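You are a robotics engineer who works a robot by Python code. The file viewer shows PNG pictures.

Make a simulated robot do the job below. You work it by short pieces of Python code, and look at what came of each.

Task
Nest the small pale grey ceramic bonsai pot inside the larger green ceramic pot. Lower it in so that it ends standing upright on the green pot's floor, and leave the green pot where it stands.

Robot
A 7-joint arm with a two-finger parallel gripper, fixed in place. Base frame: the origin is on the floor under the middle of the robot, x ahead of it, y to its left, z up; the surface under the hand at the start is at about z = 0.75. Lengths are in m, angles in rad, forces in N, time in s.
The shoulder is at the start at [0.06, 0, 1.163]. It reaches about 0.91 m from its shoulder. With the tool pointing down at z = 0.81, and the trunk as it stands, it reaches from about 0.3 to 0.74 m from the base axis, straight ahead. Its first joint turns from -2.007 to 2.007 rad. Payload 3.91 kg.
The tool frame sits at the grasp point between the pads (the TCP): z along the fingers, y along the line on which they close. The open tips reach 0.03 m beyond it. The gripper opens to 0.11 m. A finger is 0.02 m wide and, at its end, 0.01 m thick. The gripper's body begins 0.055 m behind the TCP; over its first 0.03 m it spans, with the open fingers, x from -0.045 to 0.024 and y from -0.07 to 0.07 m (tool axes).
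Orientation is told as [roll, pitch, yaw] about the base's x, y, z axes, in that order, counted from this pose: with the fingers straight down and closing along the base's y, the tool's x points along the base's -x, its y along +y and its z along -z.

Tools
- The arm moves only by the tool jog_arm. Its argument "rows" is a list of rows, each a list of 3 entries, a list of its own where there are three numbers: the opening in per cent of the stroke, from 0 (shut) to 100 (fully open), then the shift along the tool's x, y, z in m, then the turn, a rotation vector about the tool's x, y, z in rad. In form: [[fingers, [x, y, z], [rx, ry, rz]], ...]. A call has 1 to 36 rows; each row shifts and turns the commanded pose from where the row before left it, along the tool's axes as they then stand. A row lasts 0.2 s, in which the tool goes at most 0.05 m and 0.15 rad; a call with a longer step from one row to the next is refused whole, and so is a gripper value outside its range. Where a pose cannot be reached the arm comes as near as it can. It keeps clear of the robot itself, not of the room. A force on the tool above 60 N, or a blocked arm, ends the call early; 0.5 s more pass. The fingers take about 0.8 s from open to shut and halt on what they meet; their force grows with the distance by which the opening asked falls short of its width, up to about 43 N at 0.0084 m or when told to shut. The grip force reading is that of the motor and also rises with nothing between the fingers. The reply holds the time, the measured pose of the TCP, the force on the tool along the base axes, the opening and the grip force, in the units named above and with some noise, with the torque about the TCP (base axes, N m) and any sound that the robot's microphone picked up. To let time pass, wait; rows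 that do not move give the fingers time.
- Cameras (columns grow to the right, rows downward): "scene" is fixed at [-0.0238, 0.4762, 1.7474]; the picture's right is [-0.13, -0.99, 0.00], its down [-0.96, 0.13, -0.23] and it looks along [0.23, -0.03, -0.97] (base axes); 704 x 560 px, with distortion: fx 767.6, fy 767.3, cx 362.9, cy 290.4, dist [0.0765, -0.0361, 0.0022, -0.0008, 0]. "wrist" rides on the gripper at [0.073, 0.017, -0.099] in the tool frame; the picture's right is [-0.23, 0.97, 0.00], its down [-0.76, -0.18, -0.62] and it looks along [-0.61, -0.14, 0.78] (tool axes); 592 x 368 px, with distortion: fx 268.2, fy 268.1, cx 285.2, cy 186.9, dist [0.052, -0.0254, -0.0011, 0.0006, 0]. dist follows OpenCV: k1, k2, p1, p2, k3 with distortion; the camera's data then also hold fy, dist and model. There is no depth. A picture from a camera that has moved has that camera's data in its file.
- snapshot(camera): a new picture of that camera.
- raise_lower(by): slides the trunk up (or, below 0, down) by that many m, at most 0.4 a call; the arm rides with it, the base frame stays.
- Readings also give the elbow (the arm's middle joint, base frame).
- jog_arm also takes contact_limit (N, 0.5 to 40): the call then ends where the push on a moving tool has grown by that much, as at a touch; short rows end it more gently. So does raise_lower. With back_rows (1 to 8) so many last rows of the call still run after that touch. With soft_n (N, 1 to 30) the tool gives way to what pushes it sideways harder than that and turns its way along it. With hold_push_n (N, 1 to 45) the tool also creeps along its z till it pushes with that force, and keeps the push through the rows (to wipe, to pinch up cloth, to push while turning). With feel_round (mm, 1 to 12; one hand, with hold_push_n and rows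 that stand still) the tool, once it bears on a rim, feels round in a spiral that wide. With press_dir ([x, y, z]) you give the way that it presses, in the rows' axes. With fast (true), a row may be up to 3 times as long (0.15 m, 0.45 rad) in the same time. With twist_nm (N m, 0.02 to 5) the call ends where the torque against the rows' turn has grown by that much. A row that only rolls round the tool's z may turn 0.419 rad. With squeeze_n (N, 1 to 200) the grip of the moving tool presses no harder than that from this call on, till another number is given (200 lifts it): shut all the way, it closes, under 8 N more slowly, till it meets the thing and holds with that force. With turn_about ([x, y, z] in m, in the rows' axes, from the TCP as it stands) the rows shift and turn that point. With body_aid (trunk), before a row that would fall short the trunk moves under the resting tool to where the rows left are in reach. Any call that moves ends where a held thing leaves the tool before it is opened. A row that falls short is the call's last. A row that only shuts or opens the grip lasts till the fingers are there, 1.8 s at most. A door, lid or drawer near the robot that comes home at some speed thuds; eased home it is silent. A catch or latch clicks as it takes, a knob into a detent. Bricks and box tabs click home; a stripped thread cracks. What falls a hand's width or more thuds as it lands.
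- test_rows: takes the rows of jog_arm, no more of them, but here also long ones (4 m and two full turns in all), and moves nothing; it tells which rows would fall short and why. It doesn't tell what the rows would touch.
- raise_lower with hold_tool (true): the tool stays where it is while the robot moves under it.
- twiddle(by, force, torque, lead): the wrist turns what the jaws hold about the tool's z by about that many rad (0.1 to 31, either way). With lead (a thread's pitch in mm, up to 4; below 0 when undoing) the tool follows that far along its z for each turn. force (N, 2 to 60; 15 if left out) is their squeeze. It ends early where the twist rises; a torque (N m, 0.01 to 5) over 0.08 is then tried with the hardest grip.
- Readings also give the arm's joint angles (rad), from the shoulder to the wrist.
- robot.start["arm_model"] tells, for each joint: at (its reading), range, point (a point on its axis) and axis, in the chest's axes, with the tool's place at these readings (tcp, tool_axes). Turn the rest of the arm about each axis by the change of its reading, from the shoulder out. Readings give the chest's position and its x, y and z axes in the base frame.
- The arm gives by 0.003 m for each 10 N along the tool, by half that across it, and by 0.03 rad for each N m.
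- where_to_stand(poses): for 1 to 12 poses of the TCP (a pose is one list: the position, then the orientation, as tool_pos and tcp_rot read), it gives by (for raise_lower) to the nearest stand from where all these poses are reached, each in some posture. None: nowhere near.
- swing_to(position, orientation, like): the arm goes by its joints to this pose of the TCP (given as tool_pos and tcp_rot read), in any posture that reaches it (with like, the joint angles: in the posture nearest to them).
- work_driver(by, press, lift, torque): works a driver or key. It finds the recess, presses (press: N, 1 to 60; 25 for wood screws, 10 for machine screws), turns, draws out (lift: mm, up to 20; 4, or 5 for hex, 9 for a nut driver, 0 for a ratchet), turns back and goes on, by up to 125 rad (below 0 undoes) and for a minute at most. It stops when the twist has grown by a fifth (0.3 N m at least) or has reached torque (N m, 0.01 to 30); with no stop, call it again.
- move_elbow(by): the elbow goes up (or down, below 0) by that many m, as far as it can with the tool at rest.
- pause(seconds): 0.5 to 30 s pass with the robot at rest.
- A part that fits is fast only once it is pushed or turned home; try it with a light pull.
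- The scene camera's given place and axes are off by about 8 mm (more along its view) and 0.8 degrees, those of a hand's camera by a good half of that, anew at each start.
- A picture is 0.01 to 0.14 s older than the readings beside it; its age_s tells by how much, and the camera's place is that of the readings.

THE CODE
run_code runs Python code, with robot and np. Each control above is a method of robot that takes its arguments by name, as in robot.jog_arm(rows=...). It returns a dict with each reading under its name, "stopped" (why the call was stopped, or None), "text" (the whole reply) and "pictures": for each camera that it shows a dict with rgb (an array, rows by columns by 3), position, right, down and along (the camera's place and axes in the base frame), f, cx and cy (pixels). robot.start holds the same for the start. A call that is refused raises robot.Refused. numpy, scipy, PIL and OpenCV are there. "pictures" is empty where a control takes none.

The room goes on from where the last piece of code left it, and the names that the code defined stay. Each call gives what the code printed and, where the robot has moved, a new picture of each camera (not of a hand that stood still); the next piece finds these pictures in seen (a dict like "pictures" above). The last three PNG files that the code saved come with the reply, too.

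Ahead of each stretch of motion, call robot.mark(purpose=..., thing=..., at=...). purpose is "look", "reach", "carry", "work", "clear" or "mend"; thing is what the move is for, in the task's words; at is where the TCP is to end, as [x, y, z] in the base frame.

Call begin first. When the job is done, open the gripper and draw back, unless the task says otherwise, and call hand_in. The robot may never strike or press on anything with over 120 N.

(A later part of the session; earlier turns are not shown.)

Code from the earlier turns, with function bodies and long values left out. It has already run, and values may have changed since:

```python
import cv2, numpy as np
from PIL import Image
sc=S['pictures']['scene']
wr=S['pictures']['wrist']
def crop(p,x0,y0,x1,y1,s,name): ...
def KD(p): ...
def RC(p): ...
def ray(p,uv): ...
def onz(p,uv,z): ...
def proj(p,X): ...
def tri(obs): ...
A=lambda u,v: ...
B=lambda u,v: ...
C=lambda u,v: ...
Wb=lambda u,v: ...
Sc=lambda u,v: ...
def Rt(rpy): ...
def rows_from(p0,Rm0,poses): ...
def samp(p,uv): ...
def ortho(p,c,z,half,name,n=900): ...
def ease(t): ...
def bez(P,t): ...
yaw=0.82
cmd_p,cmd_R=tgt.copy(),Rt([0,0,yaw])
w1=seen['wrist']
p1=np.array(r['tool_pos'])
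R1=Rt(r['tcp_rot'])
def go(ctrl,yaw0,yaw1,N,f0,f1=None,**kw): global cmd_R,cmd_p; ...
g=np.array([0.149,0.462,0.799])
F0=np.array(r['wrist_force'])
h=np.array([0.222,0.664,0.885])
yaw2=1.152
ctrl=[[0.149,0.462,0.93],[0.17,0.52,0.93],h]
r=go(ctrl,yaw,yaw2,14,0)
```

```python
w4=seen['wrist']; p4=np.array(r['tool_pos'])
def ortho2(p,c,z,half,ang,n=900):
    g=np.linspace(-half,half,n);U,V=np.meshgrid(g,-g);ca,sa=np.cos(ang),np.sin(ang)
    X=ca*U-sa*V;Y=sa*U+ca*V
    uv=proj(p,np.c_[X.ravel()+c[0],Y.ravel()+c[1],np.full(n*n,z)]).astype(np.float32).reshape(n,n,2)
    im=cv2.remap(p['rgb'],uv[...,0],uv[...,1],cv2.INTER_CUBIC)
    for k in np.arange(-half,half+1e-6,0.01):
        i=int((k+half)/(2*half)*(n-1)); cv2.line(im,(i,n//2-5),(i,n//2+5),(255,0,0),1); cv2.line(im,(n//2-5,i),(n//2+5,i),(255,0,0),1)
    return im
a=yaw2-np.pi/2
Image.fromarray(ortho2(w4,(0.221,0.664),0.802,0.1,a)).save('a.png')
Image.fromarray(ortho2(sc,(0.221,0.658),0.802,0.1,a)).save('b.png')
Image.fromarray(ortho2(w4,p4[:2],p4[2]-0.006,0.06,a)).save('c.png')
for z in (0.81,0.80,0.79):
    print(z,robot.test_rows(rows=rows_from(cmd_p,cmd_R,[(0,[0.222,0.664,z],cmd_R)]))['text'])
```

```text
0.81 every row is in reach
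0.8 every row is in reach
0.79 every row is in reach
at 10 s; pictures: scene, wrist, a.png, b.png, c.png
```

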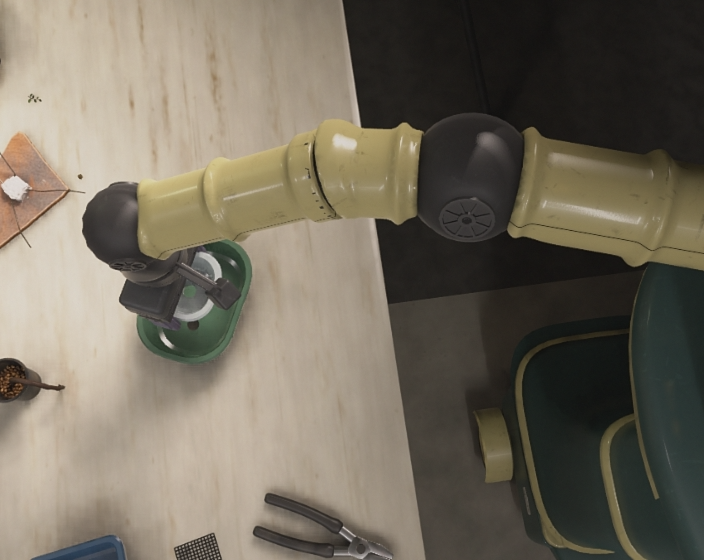

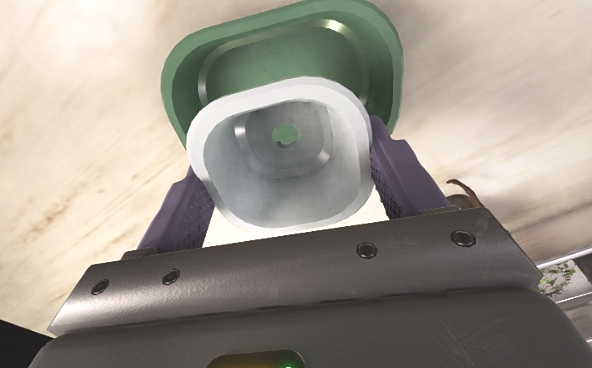

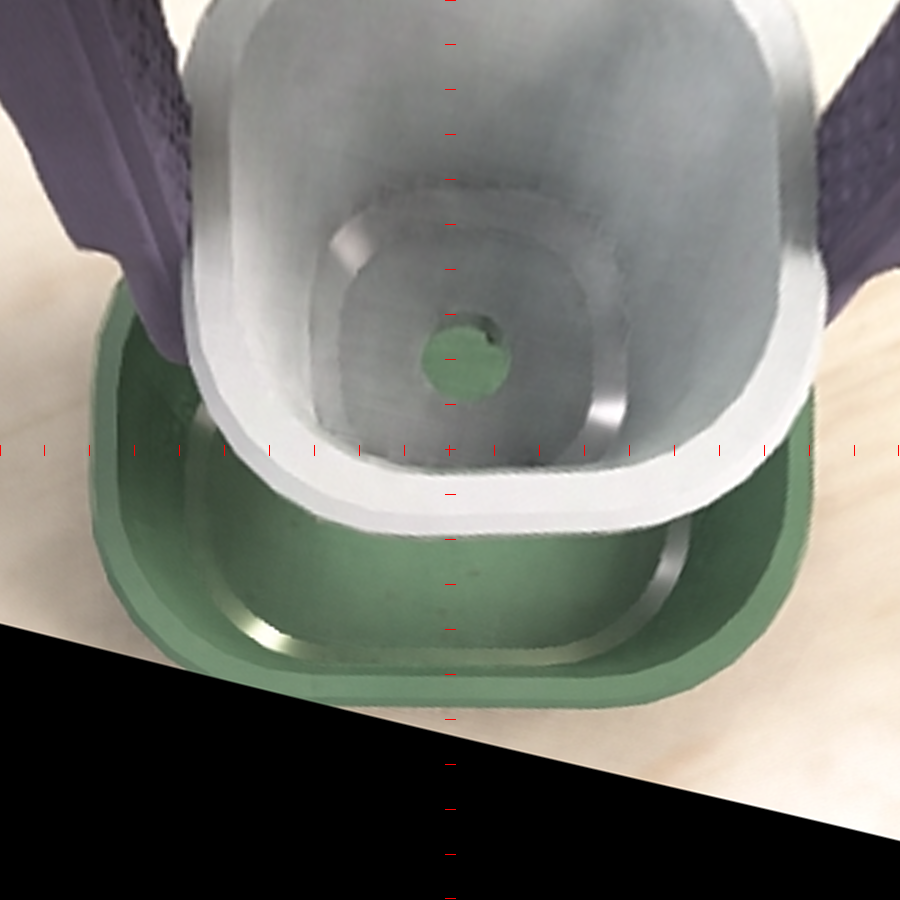

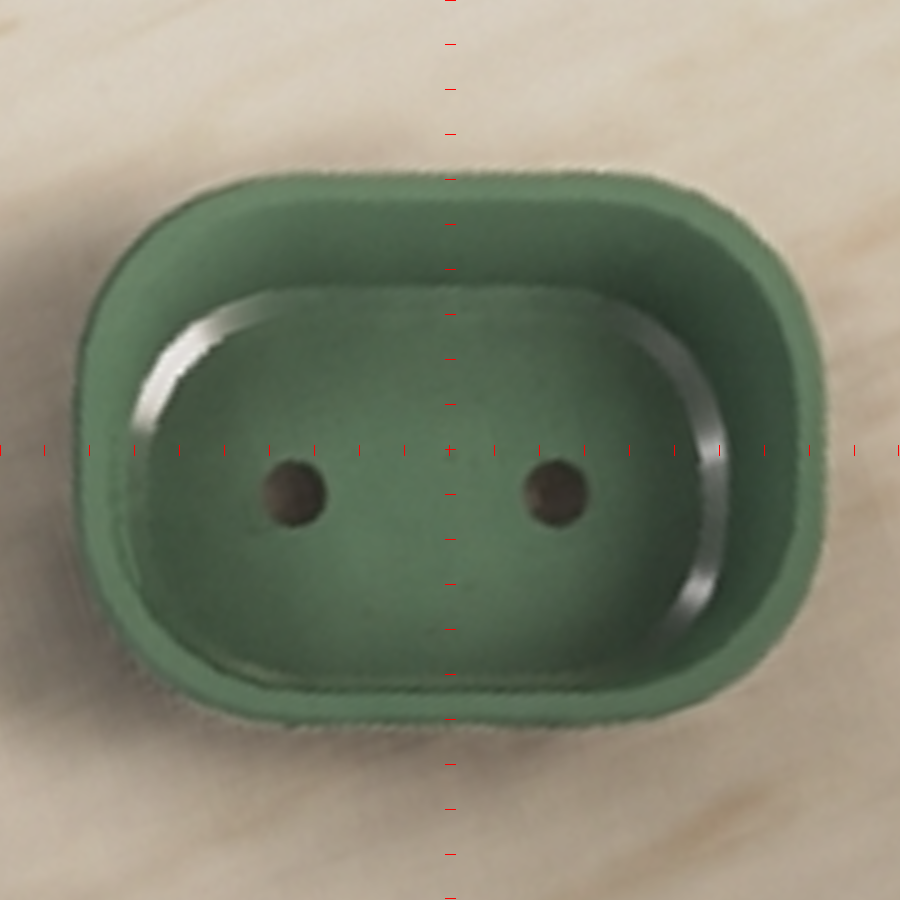

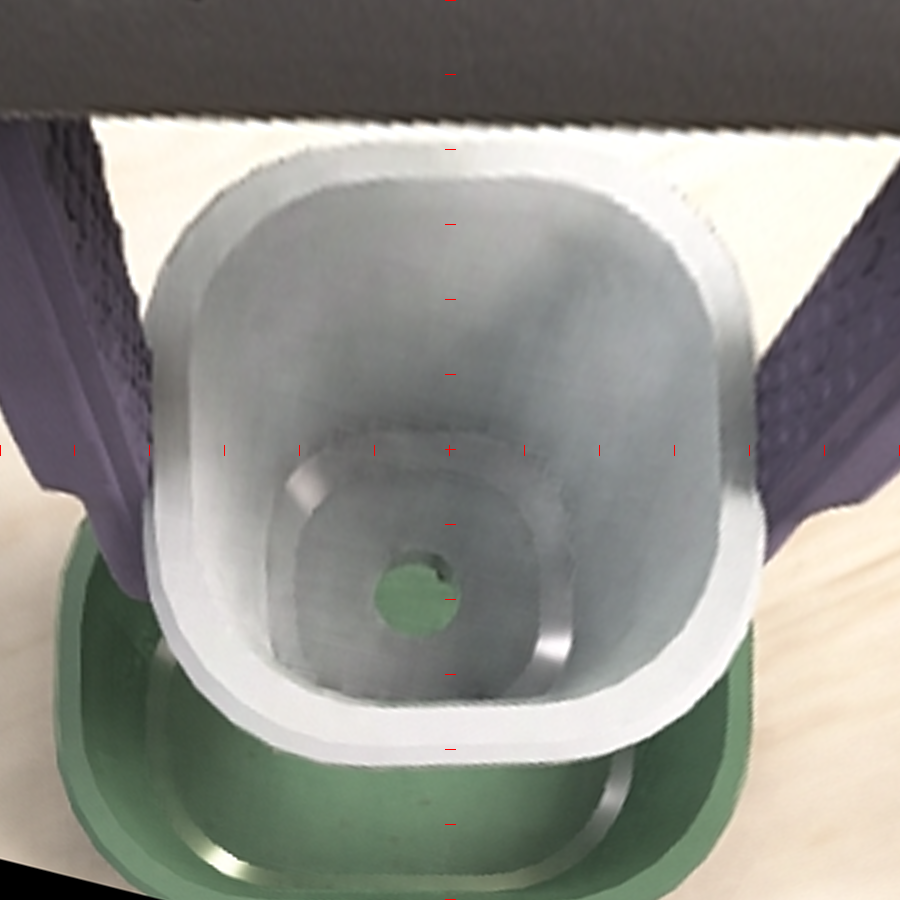

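```python
t=np.array([0.2255,0.6672,0.826])
print(robot.test_rows(rows=rows_from(cmd_p,cmd_R,[(0,t,cmd_R),(0,t-[0,0,0.03],cmd_R)]))['text'])
robot.mark(purpose='carry',thing='small pale grey bonsai pot',at=[0.224,0.668,0.809])
r=go([[t[0],t[1],0.865],t],yaw2,yaw2,6,0)
if r['stopped'] is None and np.linalg.norm(np.array(r['wrist_force'])-[0,0,-1.5])<4:
    r=robot.jog_arm(rows=[[0,[0,0,0.0025],[0,0,0]]]*4+[[0,[0,0,0.0015],[0,0,0]]]*12,contact_limit=3); print(r['text'])
```

```text
every row is in reach
time: 11.9
tool_pos: [0.2248, 0.6663, 0.8251]
tcp_rot: [0.005, -0.001, 1.147]
wrist_force: [0.8, -1.1, -2.6]
ft_torque: [0.03, -0.01, 0.01]
width: 0.0813
grasp_force: 16.5
joint angles: [-1.229, 1.571, 0.475, 0.48, -0.52, 1.145, 0.314]
elbow: [0.1733, 0.3723, 1.1315]
joints allow a turn about the tool's z of: [2.793, -3.316]
trunk travel left (down, up): [-0.748, 0.242]
chest position: [0.0008, 0.0, 1.1612]
chest axes: [[1.0, 0.0001, -0.0001], [-0.0001, 1.0, -0.0003], [0.0001, 0.0003, 1.0]]
time: 14.2
tool_pos: [0.2262, 0.6661, 0.811]
tcp_rot: [0.0, -0.002, 1.147]
wrist_force: [0.6, -0.1, -1.5]
ft_torque: [0.02, 0.0, 0.0]
width: 0.0813
grasp_force: 16.5
joint angles: [-1.25, 1.634, 0.475, 0.374, -0.517, 1.178, 0.284]
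elbow: [0.1641, 0.3731, 1.1077]
joints allow a turn about the tool's z of: [2.793, -3.316]
trunk travel left (down, up): [-0.748, 0.242]
chest position: [0.0008, 0.0, 1.1612]
chest axes: [[1.0, 0.0001, -0.0001], [-0.0001, 1.0, -0.0003], [0.0001, 0.0003, 1.0]]
stopped in row 9: the force on the tool changed by as much as was asked; the commanded pose now lies on the row's line, as far along as the tool got
at 14 s; pictures: scene, wrist
```

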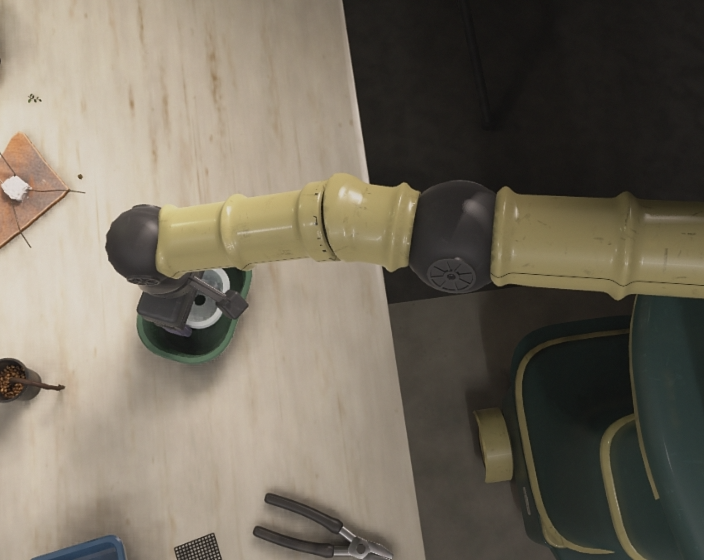

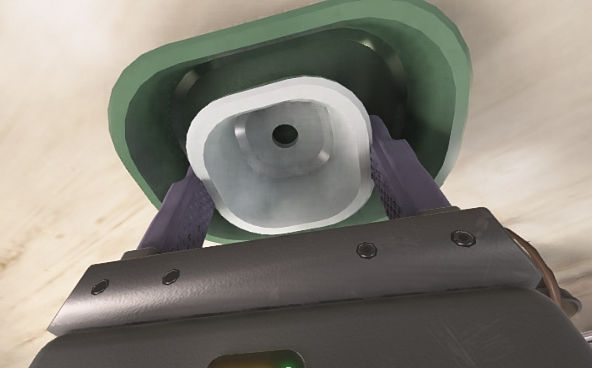

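```python
w5=seen['wrist']
rp=robot.pause(seconds=0.6); print(rp['text'])
Image.fromarray(ortho2(w5,(0.2262,0.6661),0.795,0.1,a)).save('a.png')
```

```text
time: 14.8
tool_pos: [0.2249, 0.6674, 0.8118]
tcp_rot: [0.0, -0.002, 1.147]
wrist_force: [0.4, 0.6, -1.7]
mean force: [0.53, -0.08, -1.37]
ft_torque: [0.01, -0.01, -0.02]
width: 0.0813
grasp_force: 16.8
joint angles: [-1.251, 1.634, 0.475, 0.372, -0.517, 1.178, 0.284]
elbow: [0.1655, 0.3744, 1.1011]
trunk travel left (down, up): [-0.748, 0.242]
chest position: [0.0009, -0.0001, 1.1612]
chest axes: [[1.0, 0.0001, -0.0002], [-0.0001, 1.0, -0.0003], [0.0002, 0.0003, 1.0]]
at 15 s; pictures: scene, wrist, a.png
```

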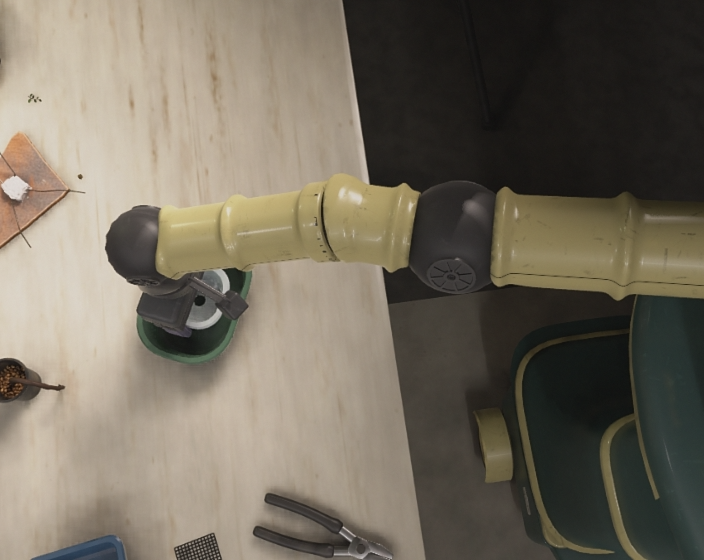

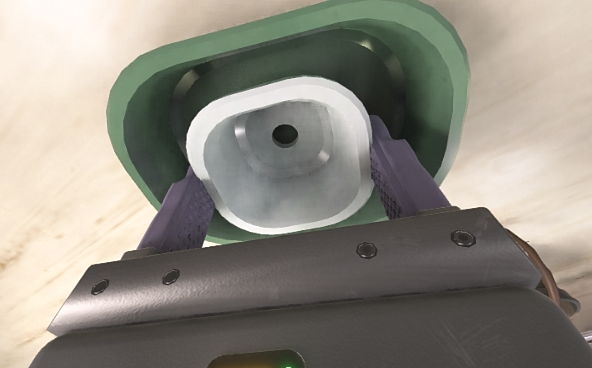

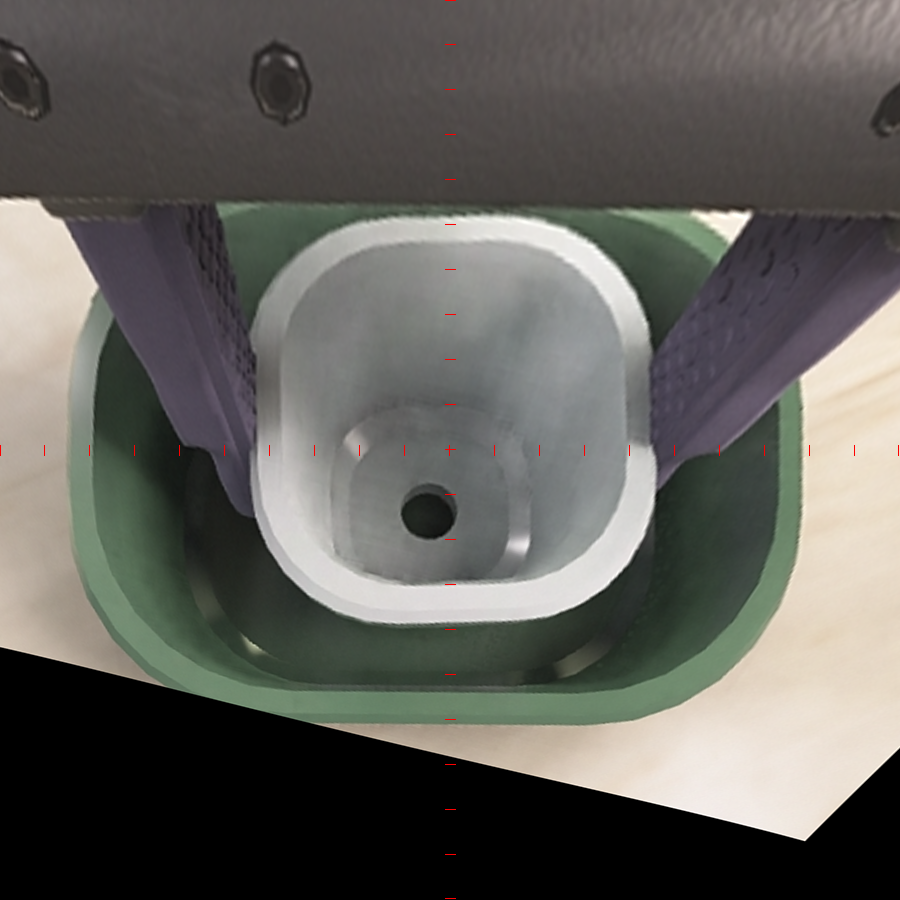

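```python
Z=[0,0,0]
robot.mark(purpose='carry',thing='small pale grey bonsai pot',at=[0.225,0.667,0.810])
r=robot.jog_arm(rows=[[0,[0,0,0.001],Z],[0,Z,Z],[0,Z,Z],[0,Z,Z]]); print(r['text'])
if r['mean force'][2]>-0.3:
    robot.mark(purpose='clear',thing='small pale grey bonsai pot',at=[0.225,0.667,0.810])
    r=robot.jog_arm(rows=[[89,Z,Z]]); print(r['text'])
    cmd_p=np.array([0.2255,0.6672,0.810])
    if r['width']>0.093:
        e=np.array([0.2255,0.6672,0.96])
        robot.mark(purpose='clear',thing='small pale grey bonsai pot',at=e.tolist())
        r=go([e],yaw2,yaw2,8,89)
```

```text
time: 15.7
tool_pos: [0.2249, 0.6674, 0.8118]
tcp_rot: [0.0, -0.002, 1.147]
wrist_force: [0.3, -0.2, -1.9]
mean force: [0.05, 0.19, -1.81]
ft_torque: [-0.07, -0.03, -0.02]
width: 0.0813
grasp_force: 17.3
joint angles: [-1.251, 1.634, 0.475, 0.372, -0.515, 1.178, 0.284]
elbow: [0.1655, 0.3744, 1.1011]
joints allow a turn about the tool's z of: [2.793, -3.316]
trunk travel left (down, up): [-0.748, 0.242]
chest position: [0.0009, 0.0, 1.1612]
chest axes: [[1.0, 0.0001, -0.0002], [-0.0001, 1.0, -0.0003], [0.0002, 0.0003, 1.0]]
at 16 s; pictures: scene, wrist
```

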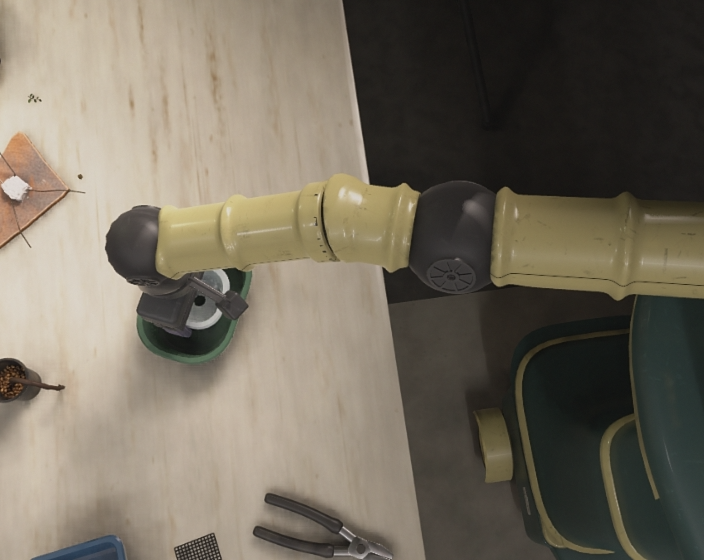

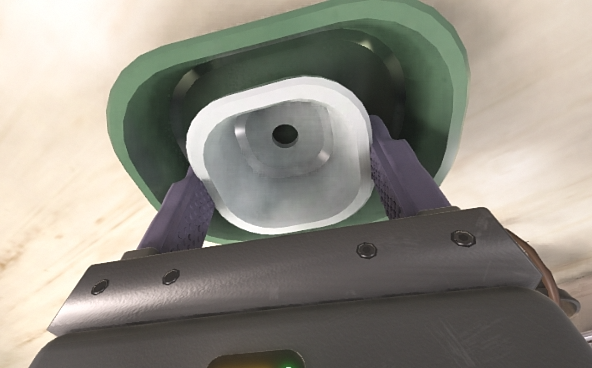

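```python
robot.mark(purpose='carry',thing='small pale grey bonsai pot',at=[0.225,0.667,0.809])
r=robot.jog_arm(rows=[[0,[0,0,0.001],Z]]*6,contact_limit=5); print(r['text'])
rp=robot.pause(seconds=0.5); print(rp['tool_pos'],rp['mean force'])
```

```text
time: 17.1
tool_pos: [0.2252, 0.6678, 0.8118]
tcp_rot: [0.0, -0.002, 1.147]
wrist_force: [-0.4, -0.6, -1.3]
ft_torque: [-0.02, -0.02, 0.03]
width: 0.0813
grasp_force: 17.0
joint angles: [-1.255, 1.639, 0.475, 0.356, -0.513, 1.185, 0.279]
elbow: [0.1646, 0.3737, 1.1022]
joints allow a turn about the tool's z of: [2.793, -3.316]
trunk travel left (down, up): [-0.748, 0.242]
chest position: [0.0008, 0.0, 1.1611]
chest axes: [[1.0, 0.0001, -0.0001], [-0.0001, 1.0, -0.0003], [0.0001, 0.0003, 1.0]]
stopped in row 5: the force on the tool changed by as much as was asked; the commanded pose now lies on the row's line, as far along as the tool got
[0.2252, 0.6678, 0.8118] [-0.14, 0.35, -1.58]
at 18 s; pictures: scene, wrist
```

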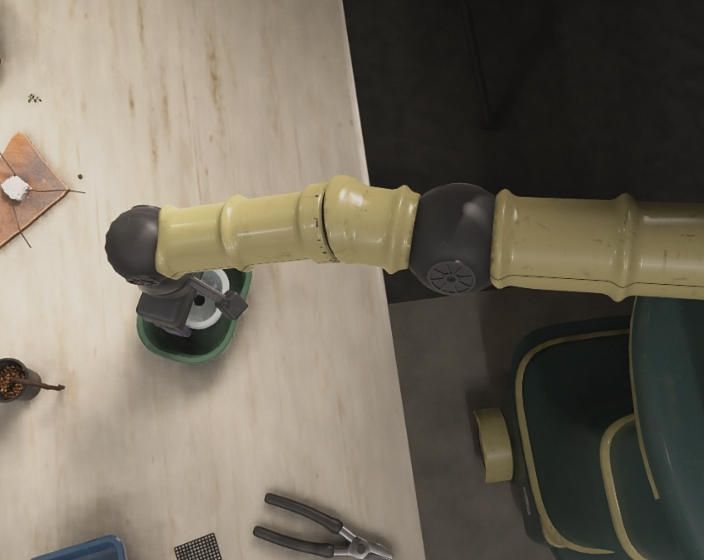

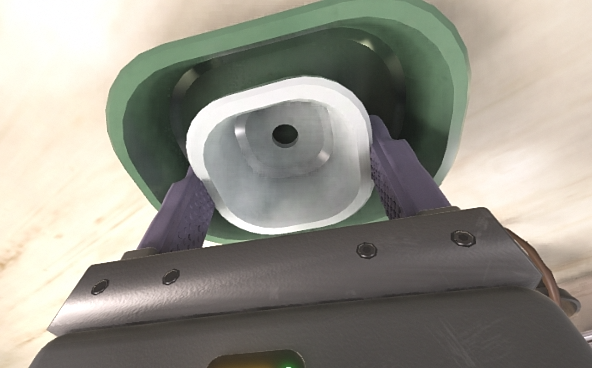

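```python
e=np.array([0.2252,0.6678,0.96])
robot.mark(purpose='clear',thing='small pale grey bonsai pot',at=e.tolist())
r=robot.jog_arm(rows=[[89,Z,Z]]); print(r['text'])
cmd_p=np.array([0.2252,0.6678,0.8118])
if r['width']>0.093 and np.linalg.norm(r['wrist_force'])<4:
    r=go([e],yaw2,yaw2,8,89)
```

```text
time: 18.3
tool_pos: [0.2246, 0.6672, 0.8115]
tcp_rot: [0.0, -0.002, 1.147]
wrist_force: [-0.4, 0.7, 0.6]
mean force: [-0.43, 0.04, -0.68]
ft_torque: [0.03, 0.03, 0.05]
width: 0.0979
grasp_force: 0.0
joint angles: [-1.253, 1.635, 0.473, 0.367, -0.515, 1.18, 0.284]
elbow: [0.1666, 0.373, 1.104]
joints allow a turn about the tool's z of: [2.793, -3.316]
trunk travel left (down, up): [-0.748, 0.242]
chest position: [0.0009, -0.0003, 1.1612]
chest axes: [[1.0, 0.0001, -0.0002], [-0.0001, 1.0, -0.0001], [0.0002, 0.0001, 1.0]]
time: 20.3
tool_pos: [0.2255, 0.6661, 0.9584]
tcp_rot: [0.0, -0.002, 1.147]
wrist_force: [0.5, 0.4, -0.6]
ft_torque: [0.01, 0.0, -0.01]
width: 0.0979
grasp_force: 0.0
joint angles: [-1.196, 1.302, 0.466, 0.667, -0.476, 1.237, 0.347]
elbow: [0.184, 0.3612, 1.2275]
joints allow a turn about the tool's z of: [2.793, -3.491]
trunk travel left (down, up): [-0.748, 0.242]
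chest position: [0.0008, -0.0001, 1.1612]
chest axes: [[1.0, 0.0001, -0.0001], [-0.0001, 1.0, -0.0002], [0.0001, 0.0002, 1.0]]
at 20 s; pictures: scene, wrist
```

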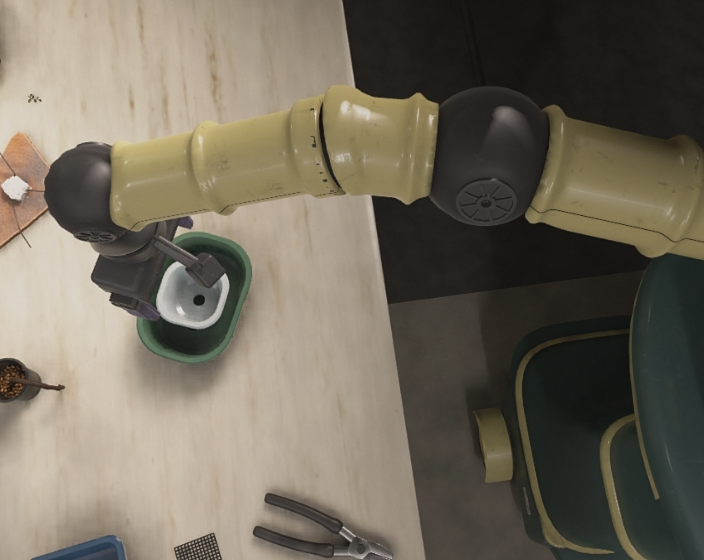

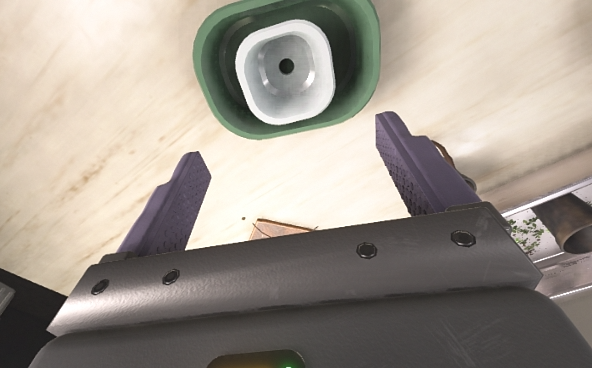

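```python
w6=seen['wrist'];s6=seen['scene']
Image.fromarray(np.hstack([ortho2(sc,(0.223,0.66),0.795,0.1,a,600),ortho2(s6,(0.223,0.66),0.795,0.1,a,600)])).save('a.png')
Image.fromarray(np.hstack([ortho2(w6,(0.225,0.6675),0.805,0.06,a,600),ortho2(w6,(0.225,0.6675),0.767,0.06,a,600)])).save('b.png')
```

```text
at 20 s; pictures: a.png, b.png
```

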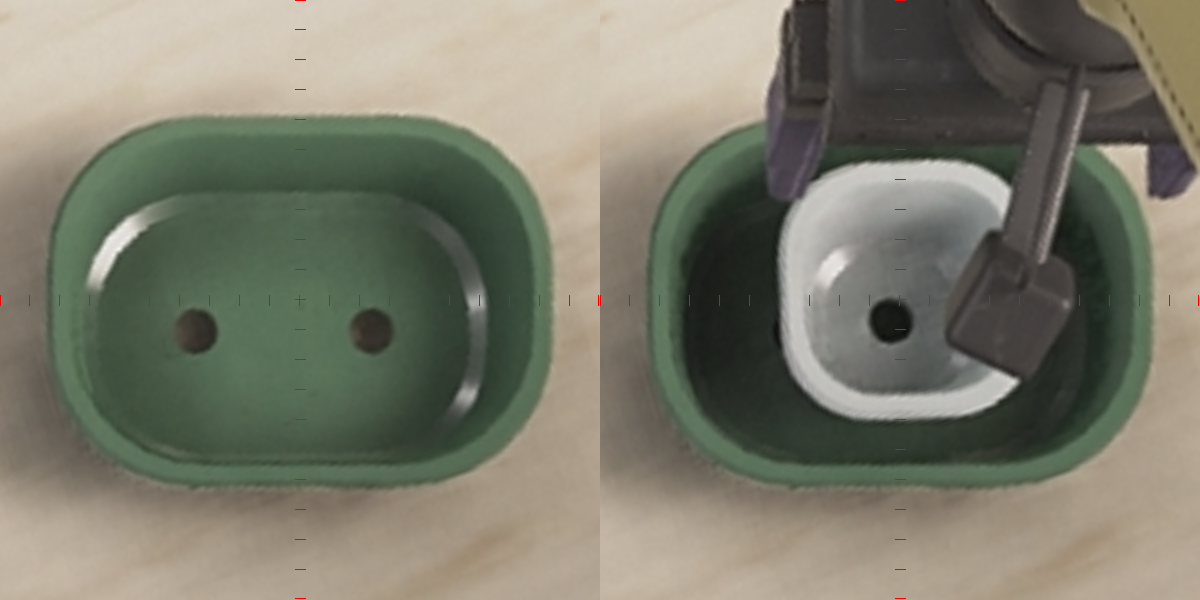

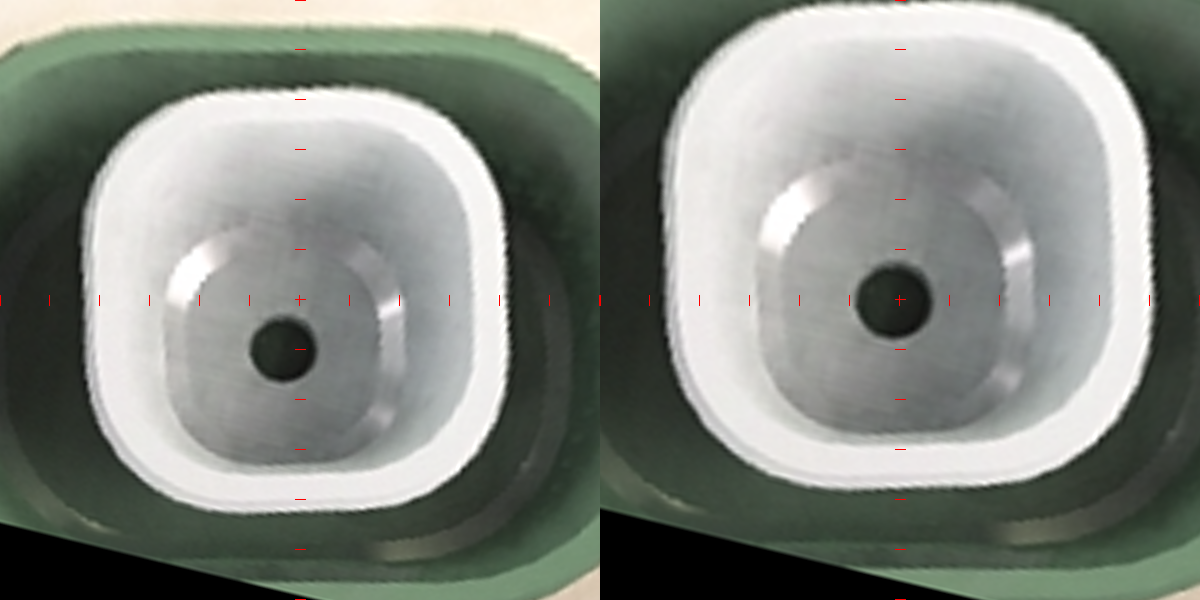

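Request:
hand_in()

```text
Handed in.
```

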